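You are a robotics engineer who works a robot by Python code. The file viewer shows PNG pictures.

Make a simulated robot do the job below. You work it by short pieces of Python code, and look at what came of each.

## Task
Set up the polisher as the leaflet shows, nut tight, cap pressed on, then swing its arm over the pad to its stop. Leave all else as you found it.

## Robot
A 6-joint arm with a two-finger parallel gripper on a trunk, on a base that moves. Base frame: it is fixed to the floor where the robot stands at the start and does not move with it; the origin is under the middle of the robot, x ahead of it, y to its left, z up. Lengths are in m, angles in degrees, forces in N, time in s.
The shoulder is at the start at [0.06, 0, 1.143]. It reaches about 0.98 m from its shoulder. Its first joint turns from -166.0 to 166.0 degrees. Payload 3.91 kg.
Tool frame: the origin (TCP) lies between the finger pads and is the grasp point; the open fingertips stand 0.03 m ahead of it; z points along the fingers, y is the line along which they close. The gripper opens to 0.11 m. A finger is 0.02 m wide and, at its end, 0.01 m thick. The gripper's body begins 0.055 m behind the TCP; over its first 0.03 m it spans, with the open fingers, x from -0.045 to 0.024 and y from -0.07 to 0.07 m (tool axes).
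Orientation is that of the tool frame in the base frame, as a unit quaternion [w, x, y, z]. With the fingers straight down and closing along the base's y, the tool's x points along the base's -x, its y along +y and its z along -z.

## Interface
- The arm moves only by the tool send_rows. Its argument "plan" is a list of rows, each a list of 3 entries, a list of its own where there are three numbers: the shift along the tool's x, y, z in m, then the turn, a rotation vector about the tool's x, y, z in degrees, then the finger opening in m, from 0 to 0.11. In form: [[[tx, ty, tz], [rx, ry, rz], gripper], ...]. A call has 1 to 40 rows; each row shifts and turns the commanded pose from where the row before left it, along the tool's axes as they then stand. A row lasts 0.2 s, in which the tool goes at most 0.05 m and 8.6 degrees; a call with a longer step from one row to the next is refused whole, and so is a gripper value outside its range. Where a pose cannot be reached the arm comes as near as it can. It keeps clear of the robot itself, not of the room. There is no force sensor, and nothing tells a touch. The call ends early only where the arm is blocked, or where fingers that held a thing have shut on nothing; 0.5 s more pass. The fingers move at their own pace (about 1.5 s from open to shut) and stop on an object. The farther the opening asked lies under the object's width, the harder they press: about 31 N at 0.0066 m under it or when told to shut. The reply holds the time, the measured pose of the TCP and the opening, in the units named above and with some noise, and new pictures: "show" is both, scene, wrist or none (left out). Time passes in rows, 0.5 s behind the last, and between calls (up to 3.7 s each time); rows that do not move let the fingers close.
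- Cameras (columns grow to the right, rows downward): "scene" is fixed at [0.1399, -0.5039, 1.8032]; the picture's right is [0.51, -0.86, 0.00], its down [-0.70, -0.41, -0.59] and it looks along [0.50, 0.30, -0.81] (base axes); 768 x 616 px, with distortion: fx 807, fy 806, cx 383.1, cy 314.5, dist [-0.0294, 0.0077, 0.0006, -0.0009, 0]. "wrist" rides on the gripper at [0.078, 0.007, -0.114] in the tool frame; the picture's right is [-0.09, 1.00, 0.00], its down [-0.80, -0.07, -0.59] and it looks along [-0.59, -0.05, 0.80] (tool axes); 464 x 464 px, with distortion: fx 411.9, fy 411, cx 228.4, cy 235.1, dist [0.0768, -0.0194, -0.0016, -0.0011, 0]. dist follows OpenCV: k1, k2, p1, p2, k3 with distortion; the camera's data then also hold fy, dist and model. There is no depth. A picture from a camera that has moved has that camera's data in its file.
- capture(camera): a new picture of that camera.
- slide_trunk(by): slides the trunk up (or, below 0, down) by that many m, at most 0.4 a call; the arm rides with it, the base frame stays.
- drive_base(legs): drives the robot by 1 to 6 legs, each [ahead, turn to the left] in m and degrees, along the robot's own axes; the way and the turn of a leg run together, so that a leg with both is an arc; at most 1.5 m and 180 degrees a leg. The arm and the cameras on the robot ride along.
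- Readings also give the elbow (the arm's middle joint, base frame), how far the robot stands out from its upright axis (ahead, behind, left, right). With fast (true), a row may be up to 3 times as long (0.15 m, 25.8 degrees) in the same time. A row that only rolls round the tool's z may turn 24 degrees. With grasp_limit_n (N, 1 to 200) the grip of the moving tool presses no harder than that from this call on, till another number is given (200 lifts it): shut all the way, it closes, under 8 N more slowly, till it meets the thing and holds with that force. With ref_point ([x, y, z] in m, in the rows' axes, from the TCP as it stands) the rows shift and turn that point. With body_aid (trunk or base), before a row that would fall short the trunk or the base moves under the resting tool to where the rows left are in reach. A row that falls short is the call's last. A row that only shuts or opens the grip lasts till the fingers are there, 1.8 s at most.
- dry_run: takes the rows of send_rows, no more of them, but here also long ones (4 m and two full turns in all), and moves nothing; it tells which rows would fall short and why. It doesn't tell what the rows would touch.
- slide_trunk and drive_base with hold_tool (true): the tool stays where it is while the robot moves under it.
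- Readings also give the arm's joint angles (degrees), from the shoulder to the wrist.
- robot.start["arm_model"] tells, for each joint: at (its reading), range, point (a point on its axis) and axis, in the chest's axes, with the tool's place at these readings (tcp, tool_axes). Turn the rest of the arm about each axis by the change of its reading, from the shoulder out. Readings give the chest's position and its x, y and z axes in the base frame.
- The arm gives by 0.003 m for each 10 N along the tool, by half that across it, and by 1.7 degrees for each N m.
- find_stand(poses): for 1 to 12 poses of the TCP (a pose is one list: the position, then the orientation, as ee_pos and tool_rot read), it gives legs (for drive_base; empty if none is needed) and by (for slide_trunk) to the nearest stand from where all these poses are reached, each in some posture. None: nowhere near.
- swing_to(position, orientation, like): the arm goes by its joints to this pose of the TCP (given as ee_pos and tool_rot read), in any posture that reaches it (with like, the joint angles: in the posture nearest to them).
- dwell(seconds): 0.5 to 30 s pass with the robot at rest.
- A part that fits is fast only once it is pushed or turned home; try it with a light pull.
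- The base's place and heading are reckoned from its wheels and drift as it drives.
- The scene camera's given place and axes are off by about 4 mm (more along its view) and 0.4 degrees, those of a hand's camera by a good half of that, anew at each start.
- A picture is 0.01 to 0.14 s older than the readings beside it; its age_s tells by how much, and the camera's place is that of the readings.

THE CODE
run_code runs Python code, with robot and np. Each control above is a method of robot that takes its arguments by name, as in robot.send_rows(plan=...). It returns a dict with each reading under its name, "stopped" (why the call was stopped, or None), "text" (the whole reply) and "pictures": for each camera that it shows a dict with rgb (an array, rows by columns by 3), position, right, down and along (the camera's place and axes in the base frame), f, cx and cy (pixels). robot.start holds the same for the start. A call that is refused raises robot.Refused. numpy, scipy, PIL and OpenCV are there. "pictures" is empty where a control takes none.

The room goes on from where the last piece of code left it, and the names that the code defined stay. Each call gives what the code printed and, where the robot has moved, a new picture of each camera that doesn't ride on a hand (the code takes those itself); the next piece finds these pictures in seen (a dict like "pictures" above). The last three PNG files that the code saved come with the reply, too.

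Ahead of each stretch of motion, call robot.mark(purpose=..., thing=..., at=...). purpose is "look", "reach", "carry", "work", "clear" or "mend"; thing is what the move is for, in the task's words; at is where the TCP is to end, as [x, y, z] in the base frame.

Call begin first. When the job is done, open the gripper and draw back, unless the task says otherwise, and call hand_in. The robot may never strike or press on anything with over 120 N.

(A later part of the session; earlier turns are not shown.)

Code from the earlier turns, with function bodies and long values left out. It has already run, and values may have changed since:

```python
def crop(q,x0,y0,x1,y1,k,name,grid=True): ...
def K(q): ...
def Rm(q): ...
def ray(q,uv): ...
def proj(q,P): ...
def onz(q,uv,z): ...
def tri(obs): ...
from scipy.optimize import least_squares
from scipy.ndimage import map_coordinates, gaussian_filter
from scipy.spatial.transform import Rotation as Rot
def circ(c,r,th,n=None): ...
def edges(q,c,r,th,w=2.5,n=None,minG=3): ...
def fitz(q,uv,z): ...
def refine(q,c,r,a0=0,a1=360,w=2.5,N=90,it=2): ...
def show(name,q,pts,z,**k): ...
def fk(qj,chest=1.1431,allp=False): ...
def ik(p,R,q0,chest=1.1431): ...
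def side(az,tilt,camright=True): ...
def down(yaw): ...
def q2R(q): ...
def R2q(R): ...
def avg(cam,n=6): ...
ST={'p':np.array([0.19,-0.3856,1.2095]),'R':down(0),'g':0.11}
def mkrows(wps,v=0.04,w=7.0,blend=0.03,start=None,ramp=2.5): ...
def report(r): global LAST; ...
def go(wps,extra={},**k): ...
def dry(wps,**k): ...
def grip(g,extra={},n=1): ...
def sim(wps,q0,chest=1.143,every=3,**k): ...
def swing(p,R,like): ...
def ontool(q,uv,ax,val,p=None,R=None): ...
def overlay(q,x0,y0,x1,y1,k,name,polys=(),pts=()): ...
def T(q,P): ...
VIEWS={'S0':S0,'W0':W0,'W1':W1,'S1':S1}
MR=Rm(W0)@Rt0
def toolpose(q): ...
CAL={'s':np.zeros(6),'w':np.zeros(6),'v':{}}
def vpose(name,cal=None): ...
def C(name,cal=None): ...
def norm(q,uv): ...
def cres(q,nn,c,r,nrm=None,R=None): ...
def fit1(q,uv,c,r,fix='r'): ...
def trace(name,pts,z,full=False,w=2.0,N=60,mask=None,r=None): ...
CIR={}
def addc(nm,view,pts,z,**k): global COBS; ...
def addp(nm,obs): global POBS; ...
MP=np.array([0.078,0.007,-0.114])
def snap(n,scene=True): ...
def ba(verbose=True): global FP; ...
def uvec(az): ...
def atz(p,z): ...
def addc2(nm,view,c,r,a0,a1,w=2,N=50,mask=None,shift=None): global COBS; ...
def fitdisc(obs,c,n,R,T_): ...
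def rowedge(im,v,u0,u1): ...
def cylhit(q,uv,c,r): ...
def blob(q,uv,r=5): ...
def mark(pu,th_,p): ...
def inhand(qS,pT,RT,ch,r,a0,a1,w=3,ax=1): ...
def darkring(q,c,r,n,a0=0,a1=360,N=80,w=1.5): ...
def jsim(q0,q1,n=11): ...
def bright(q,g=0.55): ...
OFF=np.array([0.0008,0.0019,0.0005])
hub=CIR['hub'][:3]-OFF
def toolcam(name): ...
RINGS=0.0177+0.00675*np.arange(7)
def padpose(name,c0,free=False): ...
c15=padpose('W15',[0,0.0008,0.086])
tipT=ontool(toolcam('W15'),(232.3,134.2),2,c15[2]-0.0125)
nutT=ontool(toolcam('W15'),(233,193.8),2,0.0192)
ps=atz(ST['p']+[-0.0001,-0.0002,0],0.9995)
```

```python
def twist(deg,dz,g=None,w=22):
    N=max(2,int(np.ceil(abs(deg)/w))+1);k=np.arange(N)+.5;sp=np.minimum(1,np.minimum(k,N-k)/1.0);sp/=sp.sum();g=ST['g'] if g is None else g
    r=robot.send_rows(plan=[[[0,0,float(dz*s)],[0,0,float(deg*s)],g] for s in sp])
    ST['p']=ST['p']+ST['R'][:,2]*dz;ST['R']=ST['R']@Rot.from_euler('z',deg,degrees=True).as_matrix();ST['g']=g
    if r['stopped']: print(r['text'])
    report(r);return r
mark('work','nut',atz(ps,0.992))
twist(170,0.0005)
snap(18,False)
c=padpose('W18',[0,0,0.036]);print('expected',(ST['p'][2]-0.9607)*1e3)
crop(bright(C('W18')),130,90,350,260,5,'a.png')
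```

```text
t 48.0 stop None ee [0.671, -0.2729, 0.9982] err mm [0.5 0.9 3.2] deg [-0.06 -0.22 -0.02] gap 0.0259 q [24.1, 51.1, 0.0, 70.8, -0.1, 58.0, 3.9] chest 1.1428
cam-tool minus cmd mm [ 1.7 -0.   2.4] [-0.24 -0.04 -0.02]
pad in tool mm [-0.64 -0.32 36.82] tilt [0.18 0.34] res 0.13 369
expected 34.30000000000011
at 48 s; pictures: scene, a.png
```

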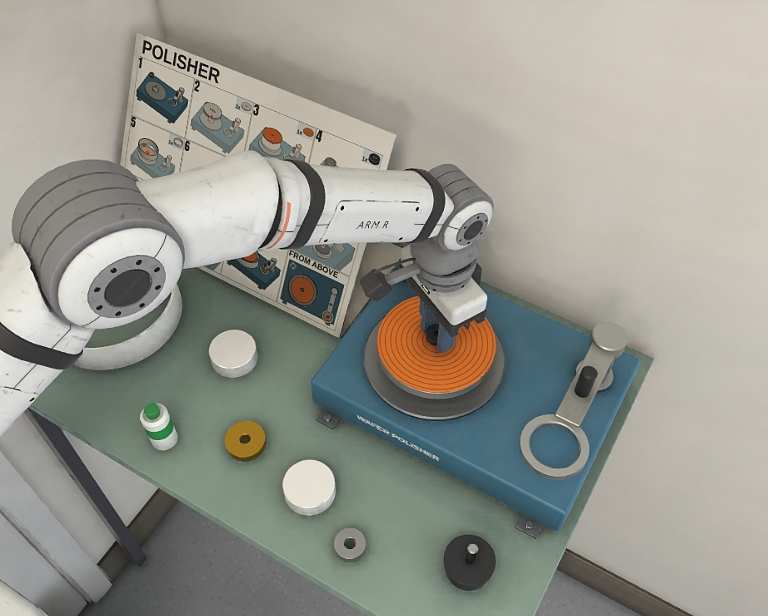

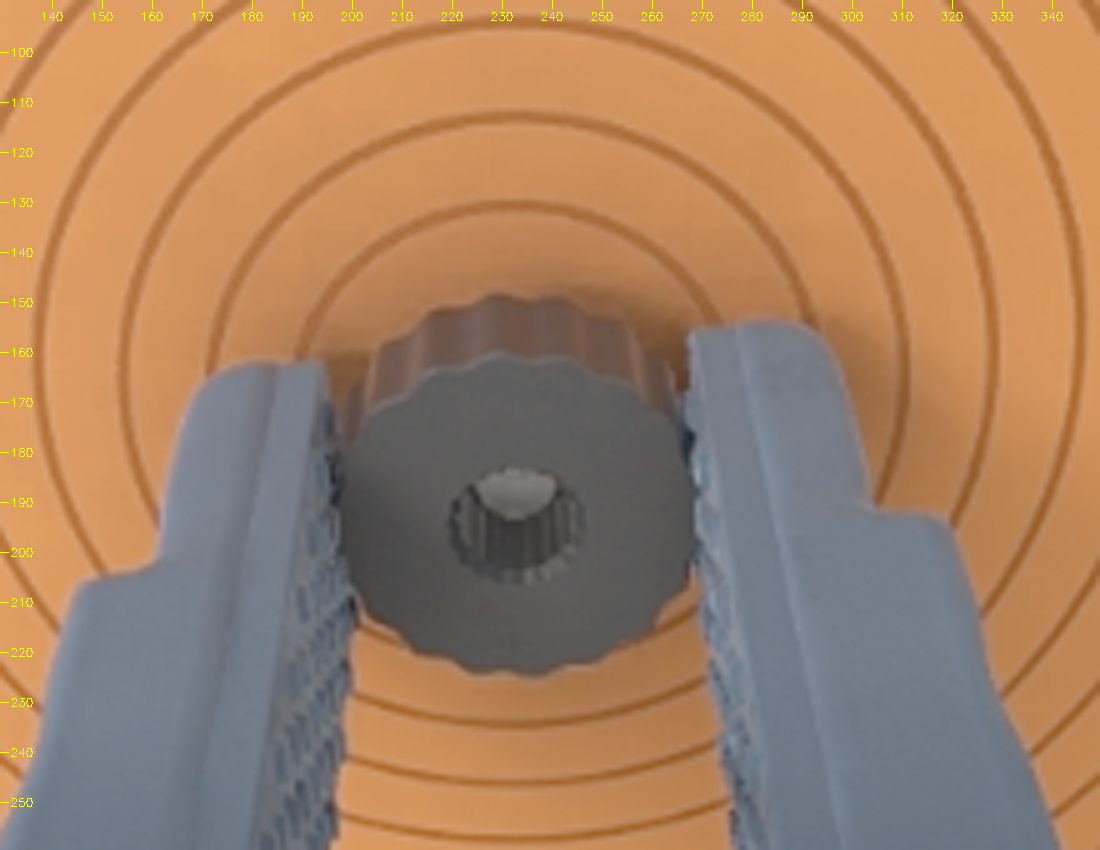

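```python
twist(164,0.0)
snap(19,False)
c=padpose('W19',[0,0,0.036]);print('expected',(ST['p'][2]-0.9607)*1e3)
crop(bright(C('W19')),130,90,350,260,5,'a.png')
q=toolcam('W19')
for uv in [(230,148.3),(242,149.3),(219,151)]:
    d=ray(q,uv);print('nut lower edge',cylhit(q,uv,np.array([0.0001,-0.0003,0]),0.0137))
for uv in [(230,160),(242.5,161)]: print('nut upper edge',cylhit(q,uv,np.array([0.0001,-0.0003,0]),0.0137))
```

```text
t 50.2 stop None ee [0.6693, -0.2728, 0.9967] err mm [-1.2  1.   1.7] deg [-0.1   0.13  0.18] gap 0.0259 q [24.1, 51.1, 0.0, 70.9, -0.2, 58.1, 167.9] chest 1.1428
cam-tool minus cmd mm [-0.4  1.2  1.7] [ 0.02 -0.02  0.02]
pad in tool mm [ 0.51  0.02 36.19] tilt [0.14 0.02] res 0.11 370
expected 34.30000000000011
nut lower edge [ 0.0138 -0.0001  0.0285]
nut lower edge [0.013  0.0042 0.0284]
nut lower edge [ 0.0132 -0.0042  0.0282]
nut upper edge [ 0.0138 -0.0002  0.0191]
nut upper edge [0.0131 0.0041 0.019 ]
at 50 s; pictures: scene, a.png
```

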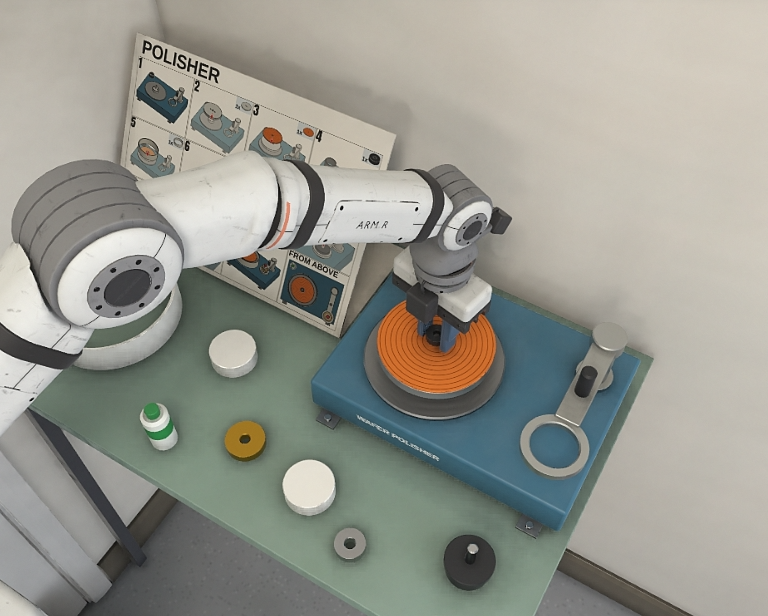

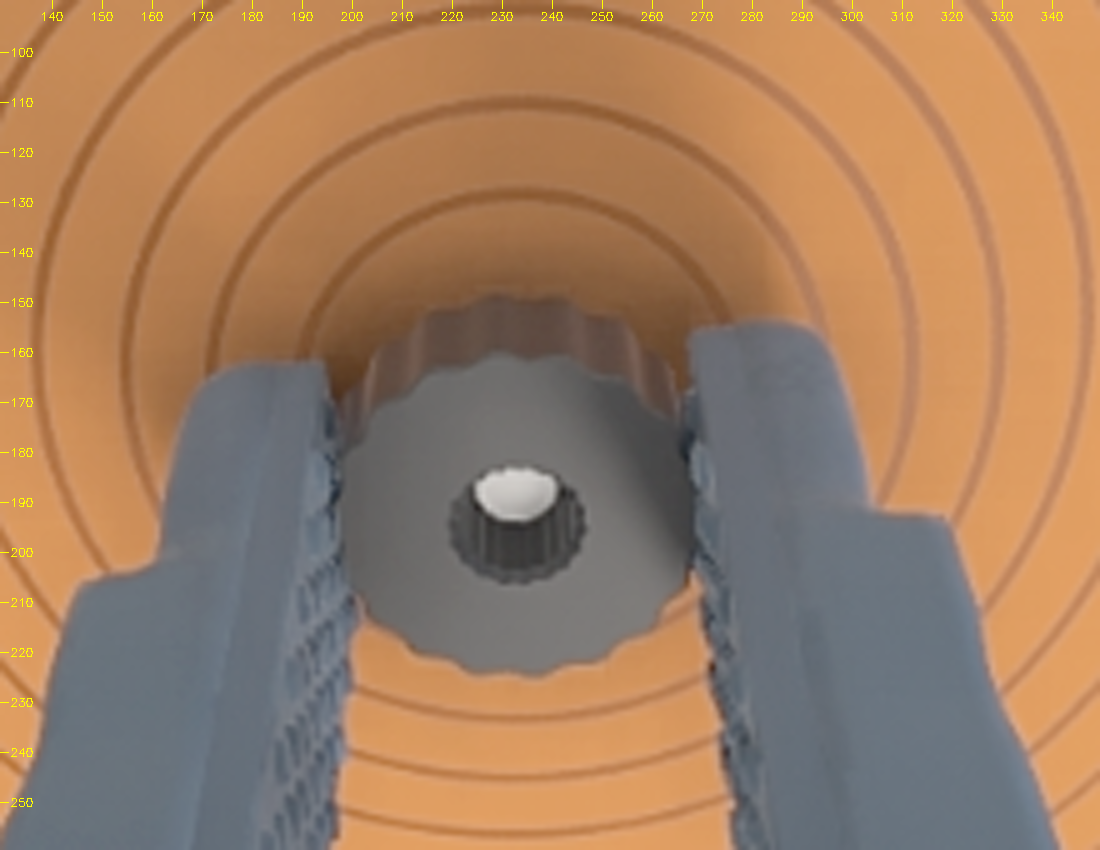

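```python
def twrows(deg,dz,g,w=23):
    N=max(2,int(np.ceil(abs(deg)/w))+1);k=np.arange(N)+.5;sp=np.minimum(1,np.minimum(k,N-k)/1.0);sp/=sp.sum()
    return [[[0,0,float(dz*s)],[0,0,float(deg*s)],g] for s in sp]
Z=lambda g:[[[0,0,0],[0,0,0],g]]
def stroke(fwd=334,z0=0.9948):
    dzb=ST['p'][2]-z0;dz=0.00125*fwd/360
    r=robot.send_rows(plan=Z(0.036)+twrows(-334,dzb,0.036)+Z(0.0)+twrows(fwd,dz,0.0))
    ST['p']=atz(ST['p'],z0-dz);ST['R']=ST['R']@Rot.from_euler('z',fwd-334,degrees=True).as_matrix();ST['g']=0.0
    if r['stopped']: print(r['text'])
    report(r)
def nutstate(n,name='a.png'):
    snap(n,False);v='W%d'%n
    c=padpose(v,[0,0,ST['p'][2]-0.9607]);q=bright(toolcam(v))
    best=None
    for z in np.arange(0.015,0.024,0.0002):
        t=np.radians(np.linspace(100,260,30));im=q['rgb'].astype(float).mean(2)
        a=proj(q,circ([0,-0.0003,z],0.0055,t));b_=proj(q,circ([0,-0.0003,z],0.004,t))
        t=np.radians(np.linspace(130,230,60));im2=q['rgb'].astype(float);im2=im2[...,0]-im2[...,2]
        a=proj(q,circ([0,-0.0003,z],0.0142,t));b_=proj(q,circ([0,-0.0003,z],0.0128,t))
        s=(map_coordinates(im2,a.T[::-1],order=1)-map_coordinates(im2,b_.T[::-1],order=1)).mean()
        if best is None or s>best[0]: best=(s,z)
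    print('expected pad',round((ST['p'][2]-0.9607)*1e3,2),'nut top in tool',round(best[1]*1e3,1),'nut top over pad',round((c[2]-best[1])*1e3,2))
    crop(q,150,110,320,250,5,name)
nutstate(19,'a.png')
stroke()
nutstate(20,'b.png')
```

```text
cam-tool minus cmd mm [-0.4  1.2  1.7] [ 0.02 -0.02  0.02]
pad in tool mm [ 0.51  0.02 36.19] tilt [0.14 0.01] res 0.12 371
expected pad 34.3 nut top in tool 18.8 nut top over pad 17.39
t 58.5 stop None ee [0.6706, -0.2737, 0.9933] err mm [ 0.1  0.1 -0.3] deg [ 0.11 -0.01 -0.06] gap 0.027 q [24.2, 51.3, 0.0, 70.9, 0.2, 57.8, 167.8] chest 1.1428
cam-tool minus cmd mm [0.6 1.8 0.4] [ 0.27 -0.15  0.02]
pad in tool mm [-0.34  0.08 32.78] tilt [-0.05  0.34] res 0.11 361
expected pad 32.94 nut top in tool 15.2 nut top over pad 17.58
at 58 s; pictures: scene, a.png, b.png
```

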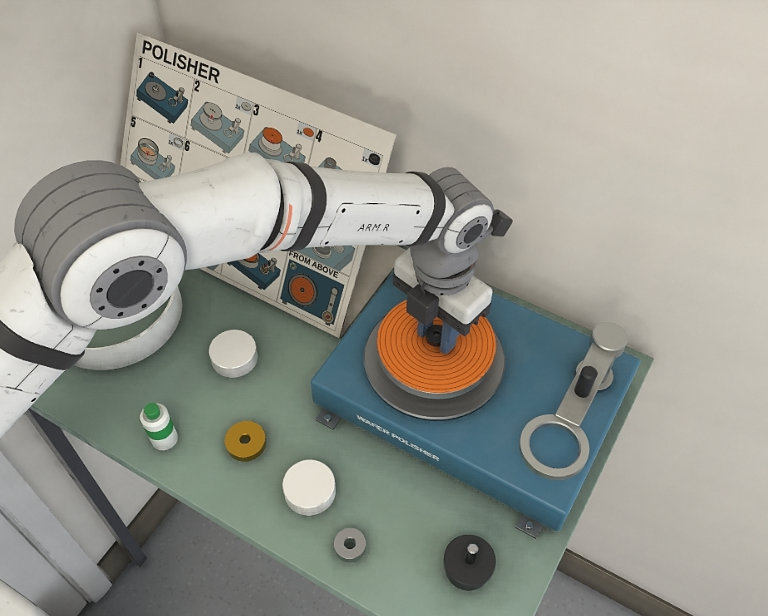

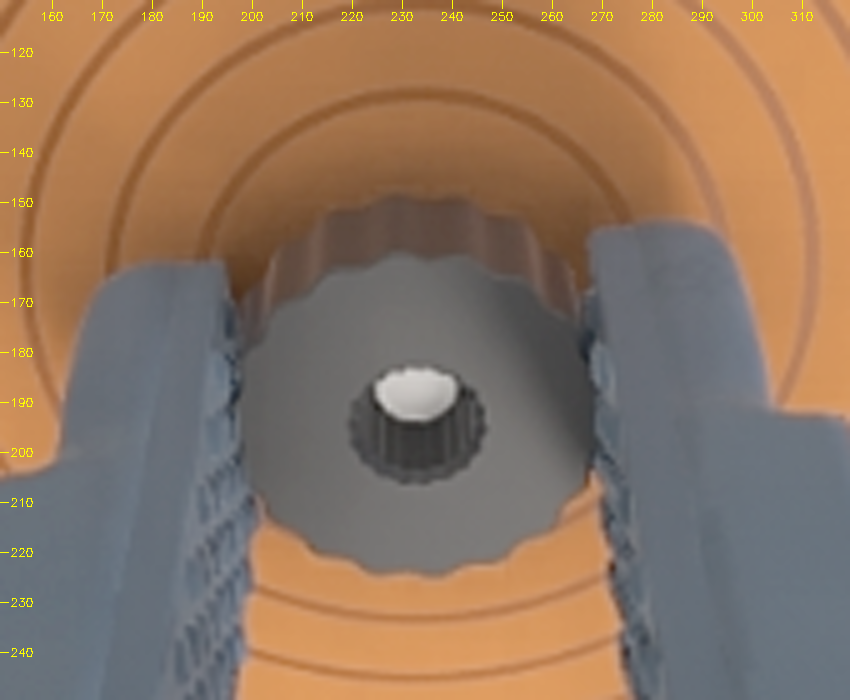

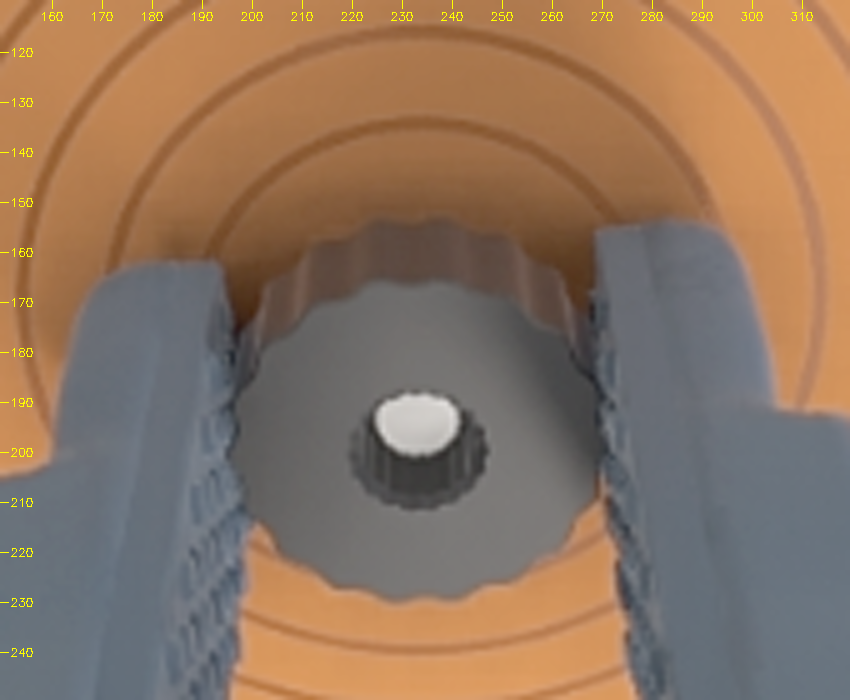

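```python
def bore(n):
    g=VIEWS['W%d'%n]['rgb'].astype(float).mean(2)[:,231:236].mean(1);d=gaussian_filter(g**.5,0.7,order=1)
    def pk(a,b,s):
        i=a+np.argmax(s*d[a:b]);return i+0.5*(d[i-1]-d[i+1])/(d[i-1]-2*d[i]+d[i+1])
    t=pk(188,212,-1);h=pk(int(t)+3,int(t)+18,1);print(n,'tip edge',round(t,2),'hole edge',round(h,2),'diff',round(h-t,2))
stroke()
nutstate(21,'a.png')
for n in (17,19,20,21): bore(n)
```

```text
t 66.5 stop None ee [0.6708, -0.2736, 0.9928] err mm [ 0.3  0.2 -0.8] deg [-0.22  0.14 -0.4 ] gap 0.027 q [24.1, 51.3, 0.0, 70.9, -0.2, 57.8, 168.3] chest 1.1428
cam-tool minus cmd mm [-1.   2.6  0.1] [ 0.02  0.1  -0.32]
pad in tool mm [-0.43  0.02 32.29] tilt [0.12 0.09] res 0.12 359
expected pad 32.94 nut top in tool 15.6 nut top over pad 16.69
17 tip edge 192.07 hole edge 203.34 diff 11.27
19 tip edge 193.75 hole edge 206.28 diff 12.53
20 tip edge 200.44 hole edge 211.49 diff 11.05
21 tip edge 201.35 hole edge 210.72 diff 9.36
at 67 s; pictures: scene, a.png
```

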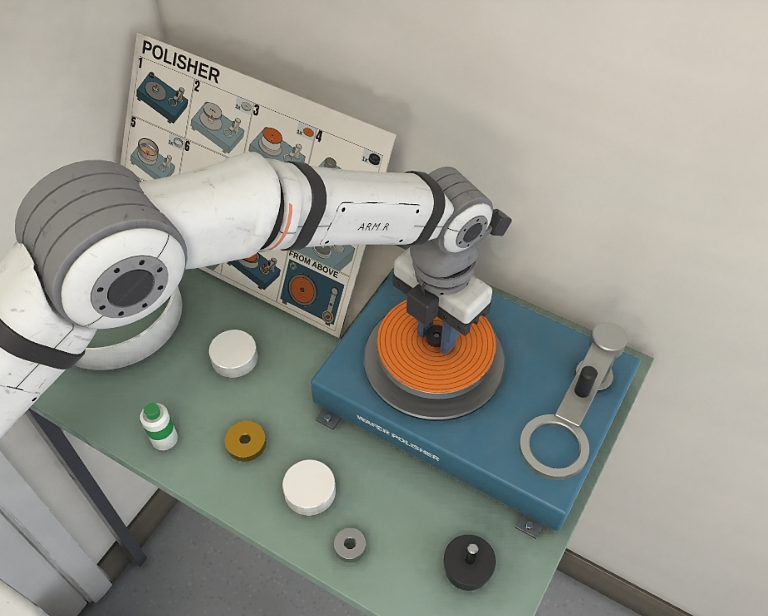

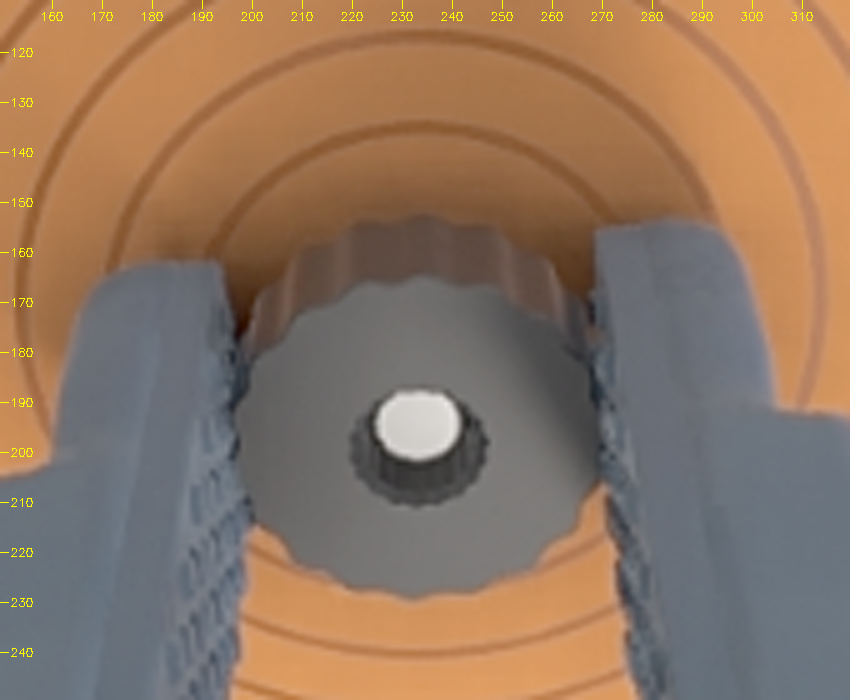

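```python
stroke()
nutstate(22,'a.png');bore(22)
```

```text
t 74.9 stop None ee [0.669, -0.2732, 0.9937] err mm [-1.5  0.6  0.1] deg [ 0.34 -0.04 -0.17] gap 0.0258 q [24.2, 51.2, 0.0, 71.2, 0.3, 57.7, 167.7] chest 1.1428
cam-tool minus cmd mm [-0.4  1.3 -0.1] [ 0.34 -0.18 -0.12]
pad in tool mm [ 0.47  0.11 32.65] tilt [0.07 0.54] res 0.12 366
expected pad 32.94 nut top in tool 18.6 nut top over pad 14.05
22 tip edge 198.89 hole edge 206.41 diff 7.52
at 75 s; pictures: scene, a.png
```

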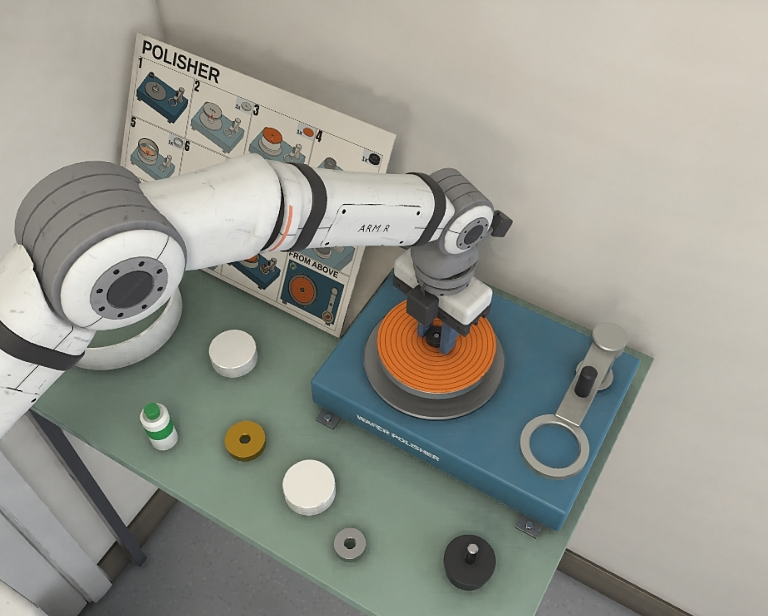

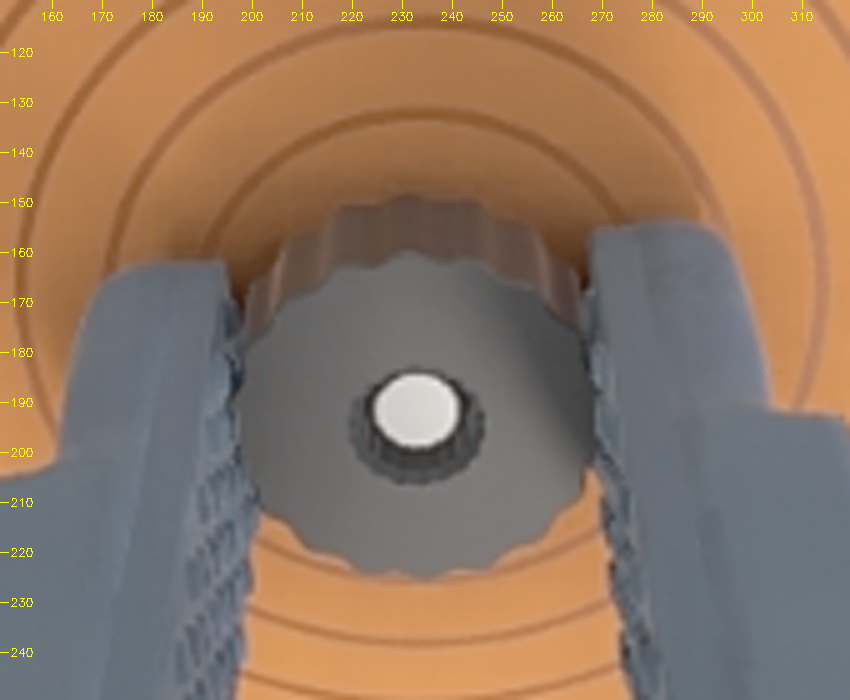

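```python
def regrip(z0=0.9948,back=334):
    r=robot.send_rows(plan=Z(0.036)+twrows(-back,ST['p'][2]-z0,0.036)+Z(0.0))
    ST['p']=atz(ST['p'],z0);ST['R']=ST['R']@Rot.from_euler('z',-back,degrees=True).as_matrix();ST['g']=0.0;report(r)
regrip()
nutstate(23,'a.png');bore(23)
twist(190,0.00066)
nutstate(24,'b.png');bore(24)
```

```text
t 79.6 stop None ee [0.6701, -0.2741, 0.9934] err mm [-0.4 -0.3 -1.4] deg [0.29 0.14 0.19] gap 0.0264 q [24.2, 51.2, 0.0, 70.9, 0.2, 58.0, -166.4] chest 1.1428
cam-tool minus cmd mm [ 0.3  1.5 -0. ] [ 0.31 -0.01  0.11]
pad in tool mm [-0.04 -0.2  33.66] tilt [0.22 0.36] res 0.12 364
expected pad 34.1 nut top in tool 18.8 nut top over pad 14.86
23 tip edge 198.94 hole edge 206.37 diff 7.43
t 82.1 stop None ee [0.6689, -0.2729, 0.9943] err mm [-1.6  0.9  0.2] deg [-0.01  0.26  0.61] gap 0.0264 q [24.1, 51.3, 0.0, 70.9, -0.2, 58.0, 23.4] chest 1.1428
cam-tool minus cmd mm [-0.2  0.3 -0.6] [-0.1   0.37  0.5 ]
pad in tool mm [-1.57 -0.07 33.07] tilt [0.12 0.47] res 0.13 348
expected pad 33.44 nut top in tool 18.4 nut top over pad 14.67
24 tip edge 200.63 hole edge 204.21 diff 3.58
at 82 s; pictures: scene, a.png, b.png
```

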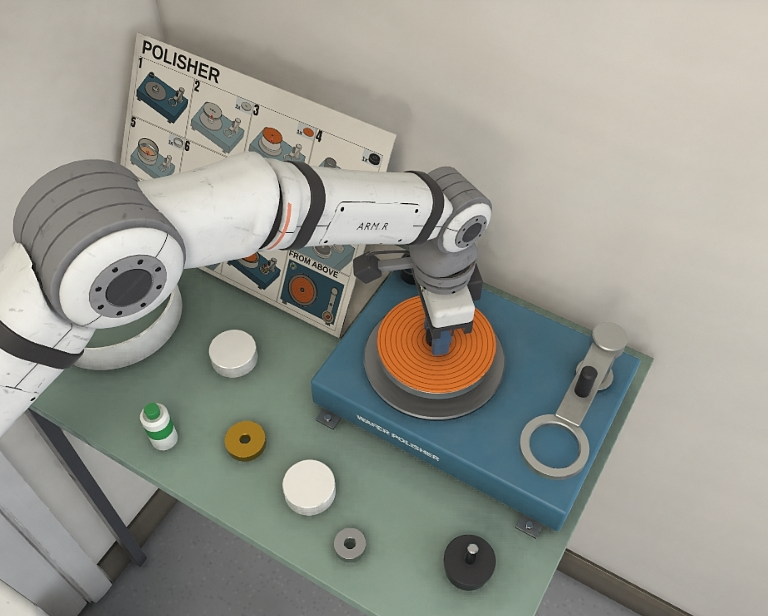

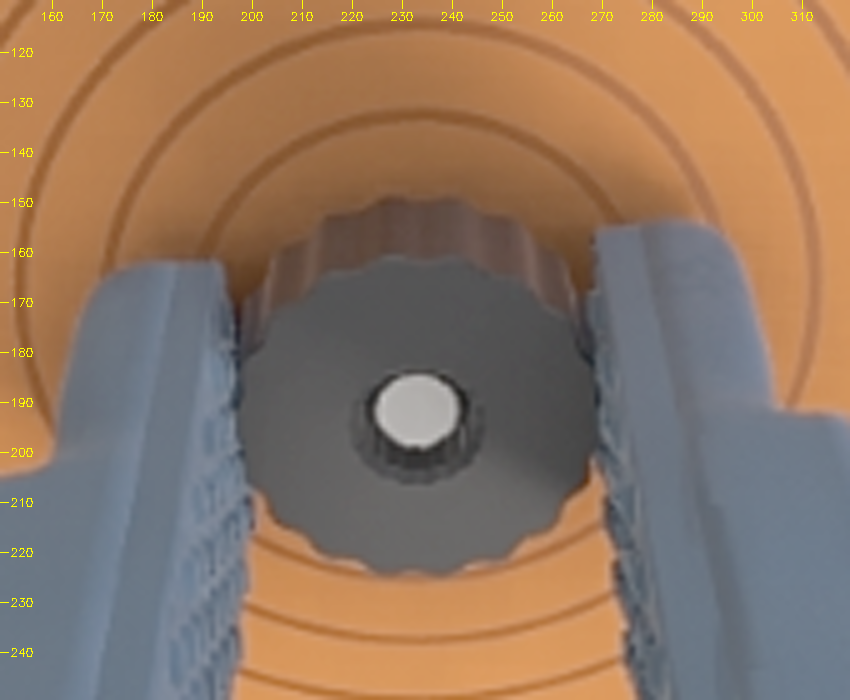

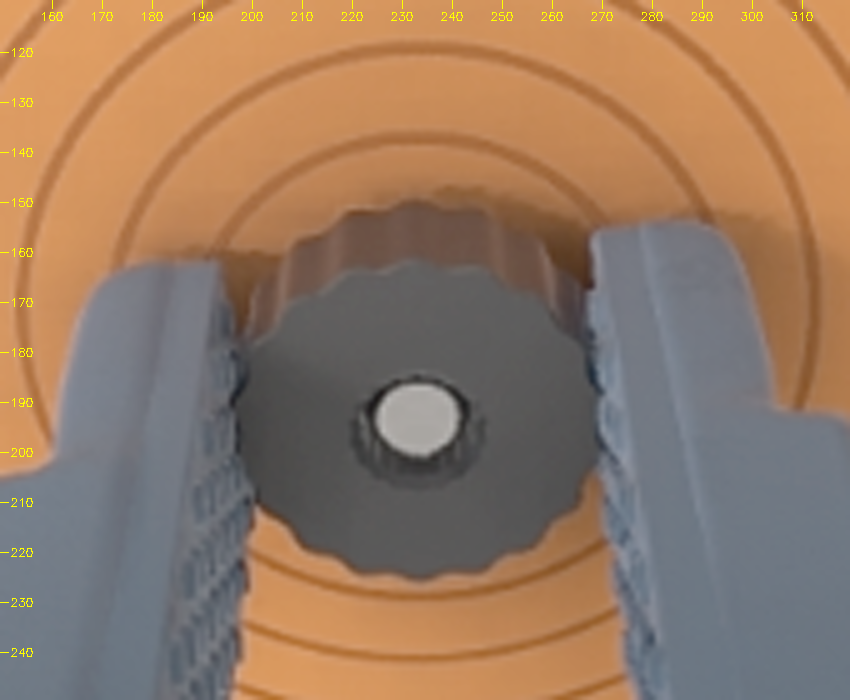

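```python
def knurl(n,z=0.0188):
    q=toolcam('W%d'%n);im=q['rgb'].astype(float);im2=im[...,0]-im[...,2]
    t=np.radians(np.linspace(115,245,131));rs=np.arange(0.0115,0.016,0.00005);out=[]
    for a in t:
        uv=proj(q,np.c_[rs*np.cos(a),rs*np.sin(a)-0.0003,np.full(len(rs),z)]);pr=map_coordinates(im[...,0],uv.T[::-1],order=1);m=(pr[:5].mean()+np.percentile(pr,85))/2;i=np.argmax(pr>m);out.append(rs[i])
    out=np.array(out);best=[]
    for N in (16,18,20):
        A=np.c_[np.ones_like(t),np.cos(t),np.sin(t),np.cos(N*t),np.sin(N*t)];x=np.linalg.lstsq(A,out,rcond=None)[0];best.append((round(np.hypot(x[3],x[4])*1e3,3),N,round(np.degrees(np.arctan2(x[4],x[3]))/N,1)))
    print(n,max(best))
twist(27,0.0,w=10)
nutstate(25,'a.png')
for n in (14,19,23,24,25): knurl(n)
```

```text
t 83.2 stop None ee [0.6689, -0.2728, 0.9942] err mm [-1.6  1.   0.1] deg [-0.04  0.32  0.53] gap 0.026 q [24.1, 51.4, 0.0, 70.6, -0.1, 58.2, 50.3] chest 1.1428
cam-tool minus cmd mm [0.9 0.4 0. ] [0.1  0.49 0.52]
pad in tool mm [-1.66  0.16 32.88] tilt [-0.05  0.55] res 0.12 345
expected pad 33.44 nut top in tool 18.0 nut top over pad 14.88
14 (np.float64(0.314), 18, np.float64(-0.4))
19 (np.float64(0.283), 18, np.float64(-2.7))
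23 (np.float64(0.333), 18, np.float64(-3.7))
24 (np.float64(0.258), 18, np.float64(4.2))
25 (np.float64(0.236), 18, np.float64(-2.7))
at 83 s; pictures: scene, a.png
```

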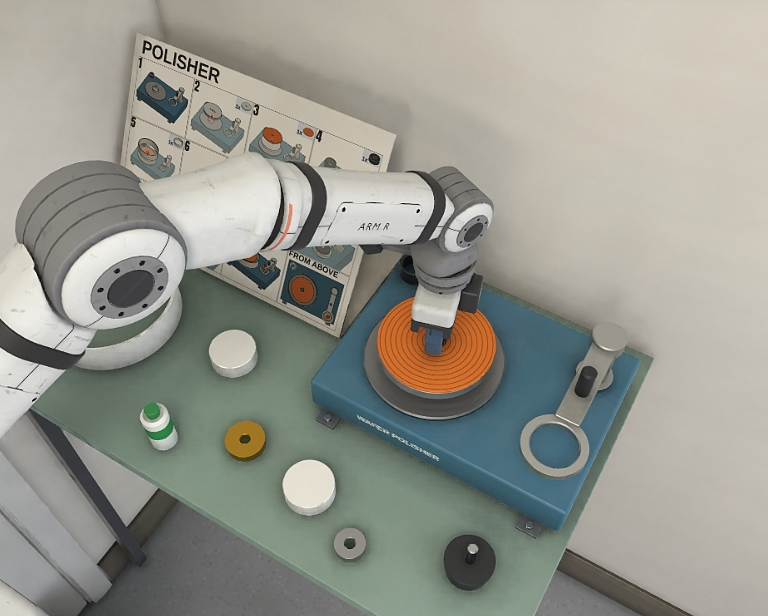

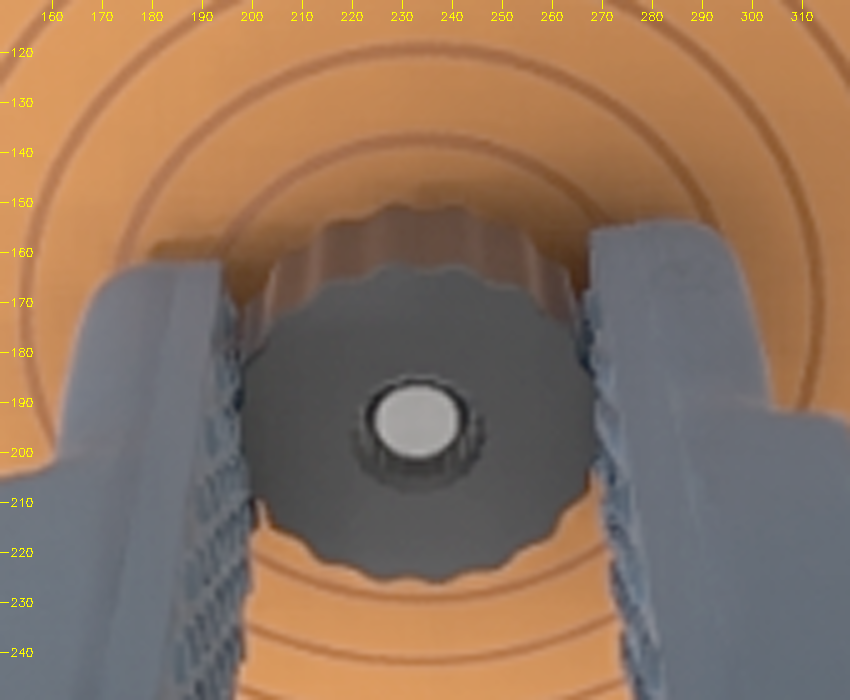

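```python
rc=CIR['ringtop'][:3]-OFF
pr=atz(rc+0.096*uvec(210),0.915)
wp=[(atz(ST['p'],1.05),None,0.036),(atz(pr,1.02),down(-60),0.03),(atz(pr,0.97),None,None)]
sim(wp,LAST['joint angles'],blend=0.04)
mark('clear','nut',atz(ST['p'],1.05))
grip(0.036)
mark('reach','splash ring',pr)
go(wp,blend=0.04)
snap(26)
overlay(C('W26'),0,0,464,320,3,'a.png',[circ(CIR[n][:3],CIR[n][3],np.linspace(0,6.283,200)) for n in('ringtop','ringlow')])
crop(C('S26'),360,280,520,420,7,'b.png')
```

```text
0 [ 0.67  -0.274  1.002] [24. 51.  0. 71. -0. 59. 51.] 0.0
3 [ 0.638 -0.213  1.045] [20. 40.  0. 83. -0. 56. 53.] 0.0
6 [ 0.582 -0.108  1.038] [ 12.  31.   0. 102.  -0.  47.  57.] 0.0
9 [ 0.526 -0.002  1.03 ] [  0.  24.   0. 116.  -0.  40.  65.] 0.0
12 [0.47  0.103 1.022] [-14.  21.   0. 124.  -0.  36.  75.] 0.0
15 [0.455 0.131 0.97 ] [-18.  26.   0. 126.  -0.  28.  78.] 0.0
t 83.7 stop None ee [0.6691, -0.2728, 0.9939] err mm [-1.4  1.  -0.2] deg [ 0.12  0.34 -0.05] gap 0.0361 q [24.1, 51.5, 0.0, 70.6, -0.1, 58.2, 50.9] chest 1.1428
t 87.3 stop None ee [0.4537, 0.1328, 0.9695] err mm [-1.2  1.3 -0.5] deg [ 0.06  0.1  -0.  ] gap 0.0299 q [-18.5, 26.3, 0.0, 126.1, 0.3, 27.7, 78.1] chest 1.1428
cam-tool minus cmd mm [0.1 0.7 0. ] [ 0.03  0.24 -0.11]
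at 87 s; pictures: scene, a.png, b.png
```

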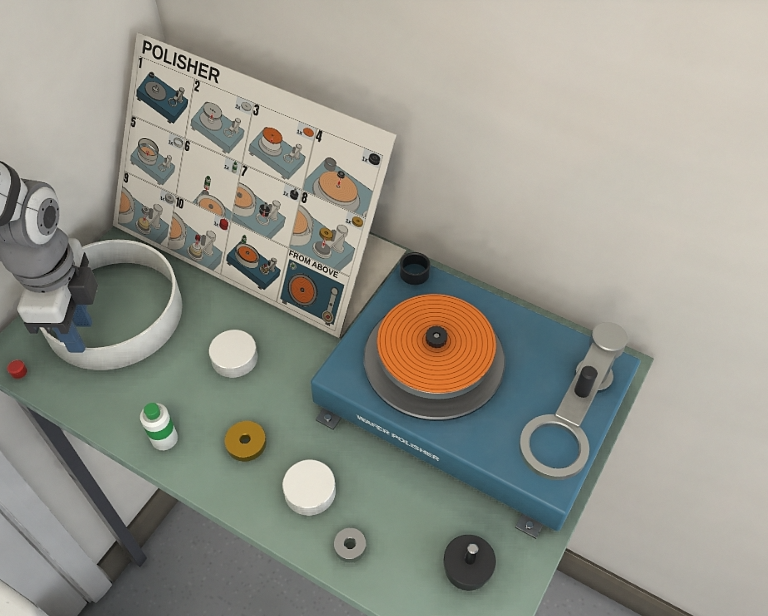

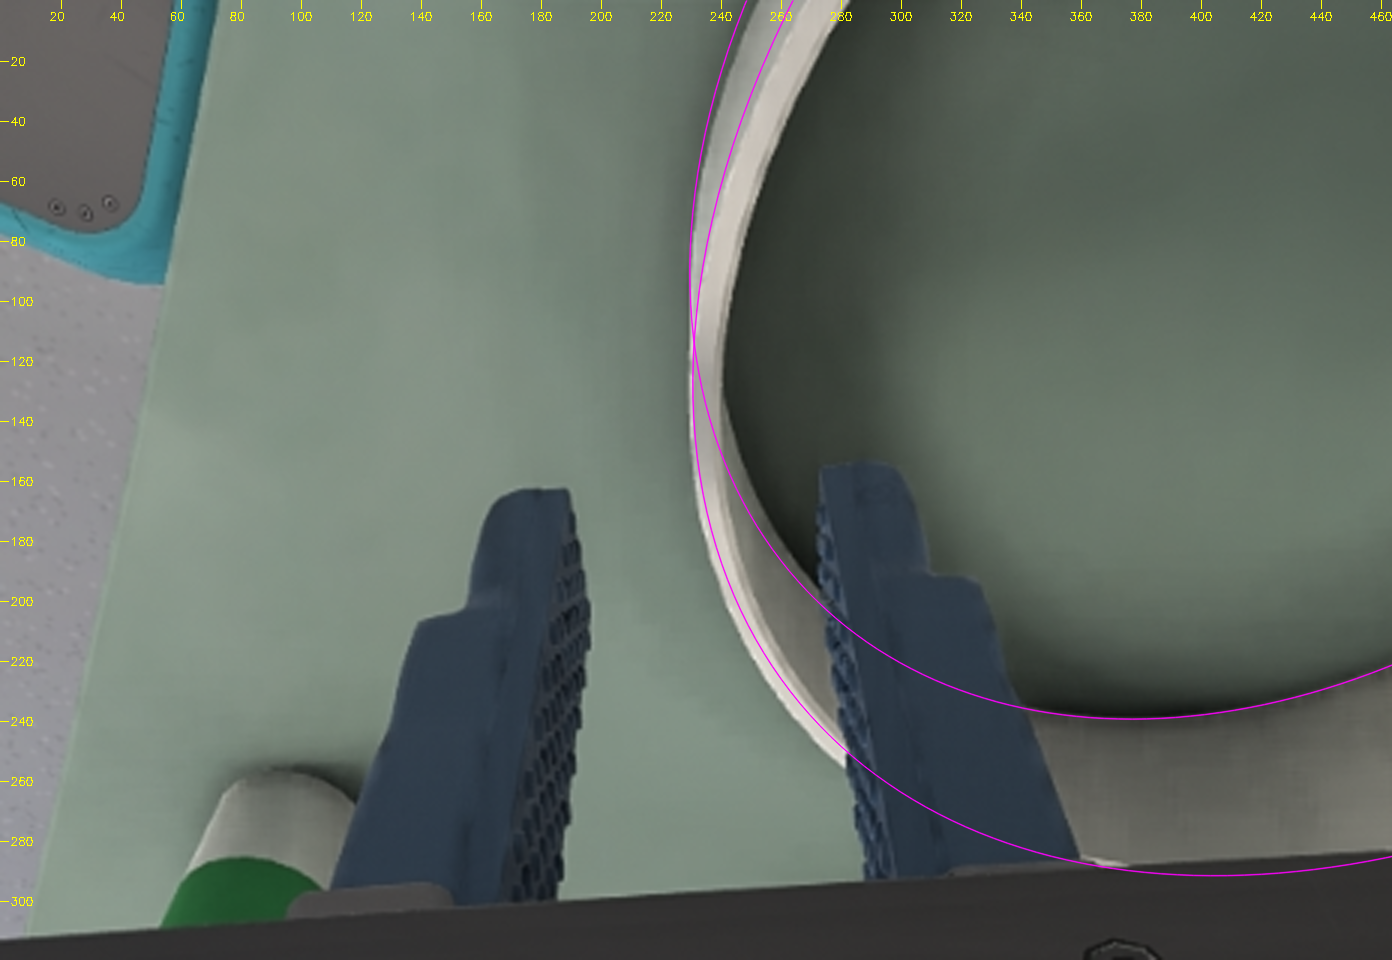

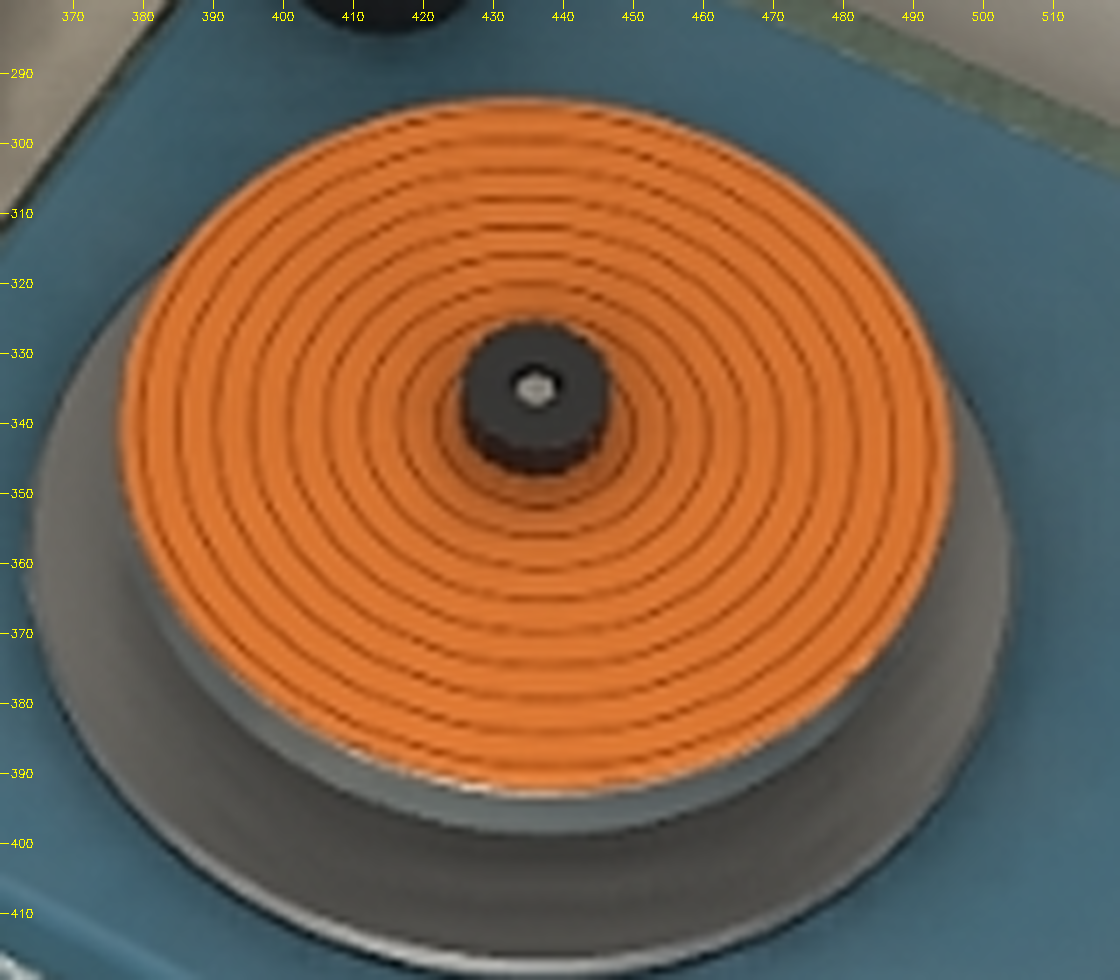

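```python
q=toolcam('W26');a_=ontool(q,(229.3,140),2,0.0598);b_=ontool(q,(240.3,128),2,0.0605);print(a_,b_)
dy=(a_[1]+b_[1])/2
pr=atz(ST['p']+ST['R'][:,1]*dy,0.9145)
go([(pr,None,0.02)],v=0.02)
grip(0.0)
yawr=-100
ph=atz(hub+0.0958*uvec(270+yawr),1.04)
mark('carry','splash ring',atz(ph,0.976))
wp=[(atz(pr,1.05),None,None),(atz(ph,1.05)+[-0.07,0.13,0],down(-85),None),(ph,down(yawr),None)]
rows,_,poses=mkrows(wp,v=0.03,blend=0.05)
for p_,R_ in poses[::2]: print((p_+R_@[0,0.096,0.053]).round(3))
```

```text
[ 0.0033 -0.0012  0.0598] [0.008  0.0041 0.0605]
t 88.9 stop None ee [0.4565, 0.131, 0.913] err mm [ 0.4 -1.2 -1.5] deg [ 0.02  0.26 -0.  ] gap 0.0197 q [-18.4, 34.1, 0.0, 126.0, 0.5, 20.2, 77.8] chest 1.1428
t 89.6 stop None ee [0.4558, 0.1321, 0.9136] err mm [-0.3 -0.1 -0.9] deg [ 0.21  0.14 -0.16] gap 0.0046 q [-18.3, 34.0, 0.0, 126.0, 0.7, 20.1, 77.7] chest 1.1428
[0.539 0.18  0.867]
[0.539 0.18  0.915]
[0.541 0.174 0.975]
[0.554 0.116 0.997]
[0.569 0.048 0.997]
[ 0.583 -0.02   0.997]
[ 0.597 -0.088  0.997]
[ 0.619 -0.154  0.995]
[ 0.646 -0.217  0.991]
[ 0.668 -0.267  0.987]
at 90 s; pictures: scene
```

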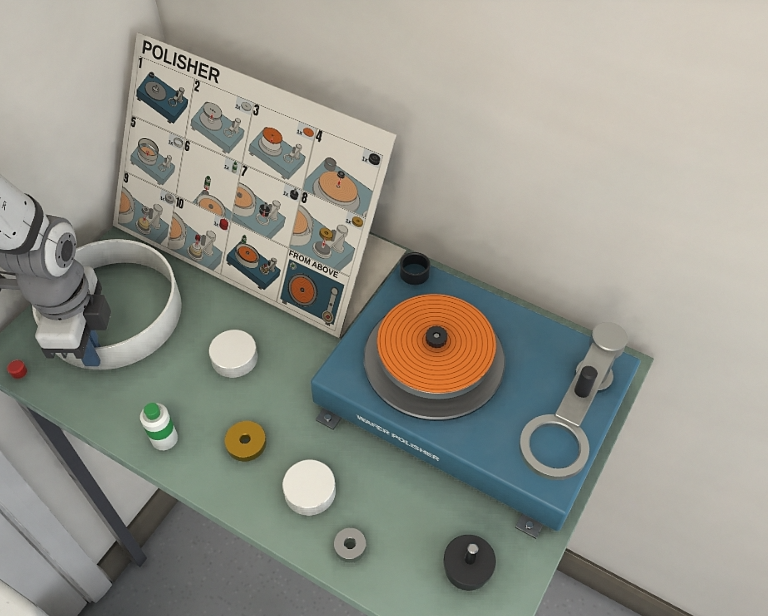

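```python
wp=[(atz(pr,1.052),None,None),(atz(ph,1.052)+[-0.07,0.13,0],down(-85),None),(atz(ph,1.044),down(yawr),None)]
go(wp,v=0.03,blend=0.05)
snap(27)
pT,RT=vpose('W27');T2=np.linspace(0,6.283,200)
pol=[circ(pT+RT@[0,0.0958,z],0.098,T2,-RT[:,2]) for z in(0.004,0.0535)]+[circ(CIR['basin'][:3],CIR['basin'][3],T2)]
overlay(C('W27'),0,0,464,320,3,'a.png',pol)
overlay(C('S27'),330,220,540,430,6,'b.png',pol)
```

```text
t 94.3 stop None ee [0.5758, -0.2562, 1.044] err mm [-0.4  0.7  0. ] deg [0.25 0.06 0.02] gap 0.0043 q [26.5, 35.4, 0.0, 92.8, 0.2, 52.0, 73.4] chest 1.1428
cam-tool minus cmd mm [ 0.   0.7 -0.1] [ 0.21  0.23 -0.1 ]
at 94 s; pictures: scene, a.png, b.png
```

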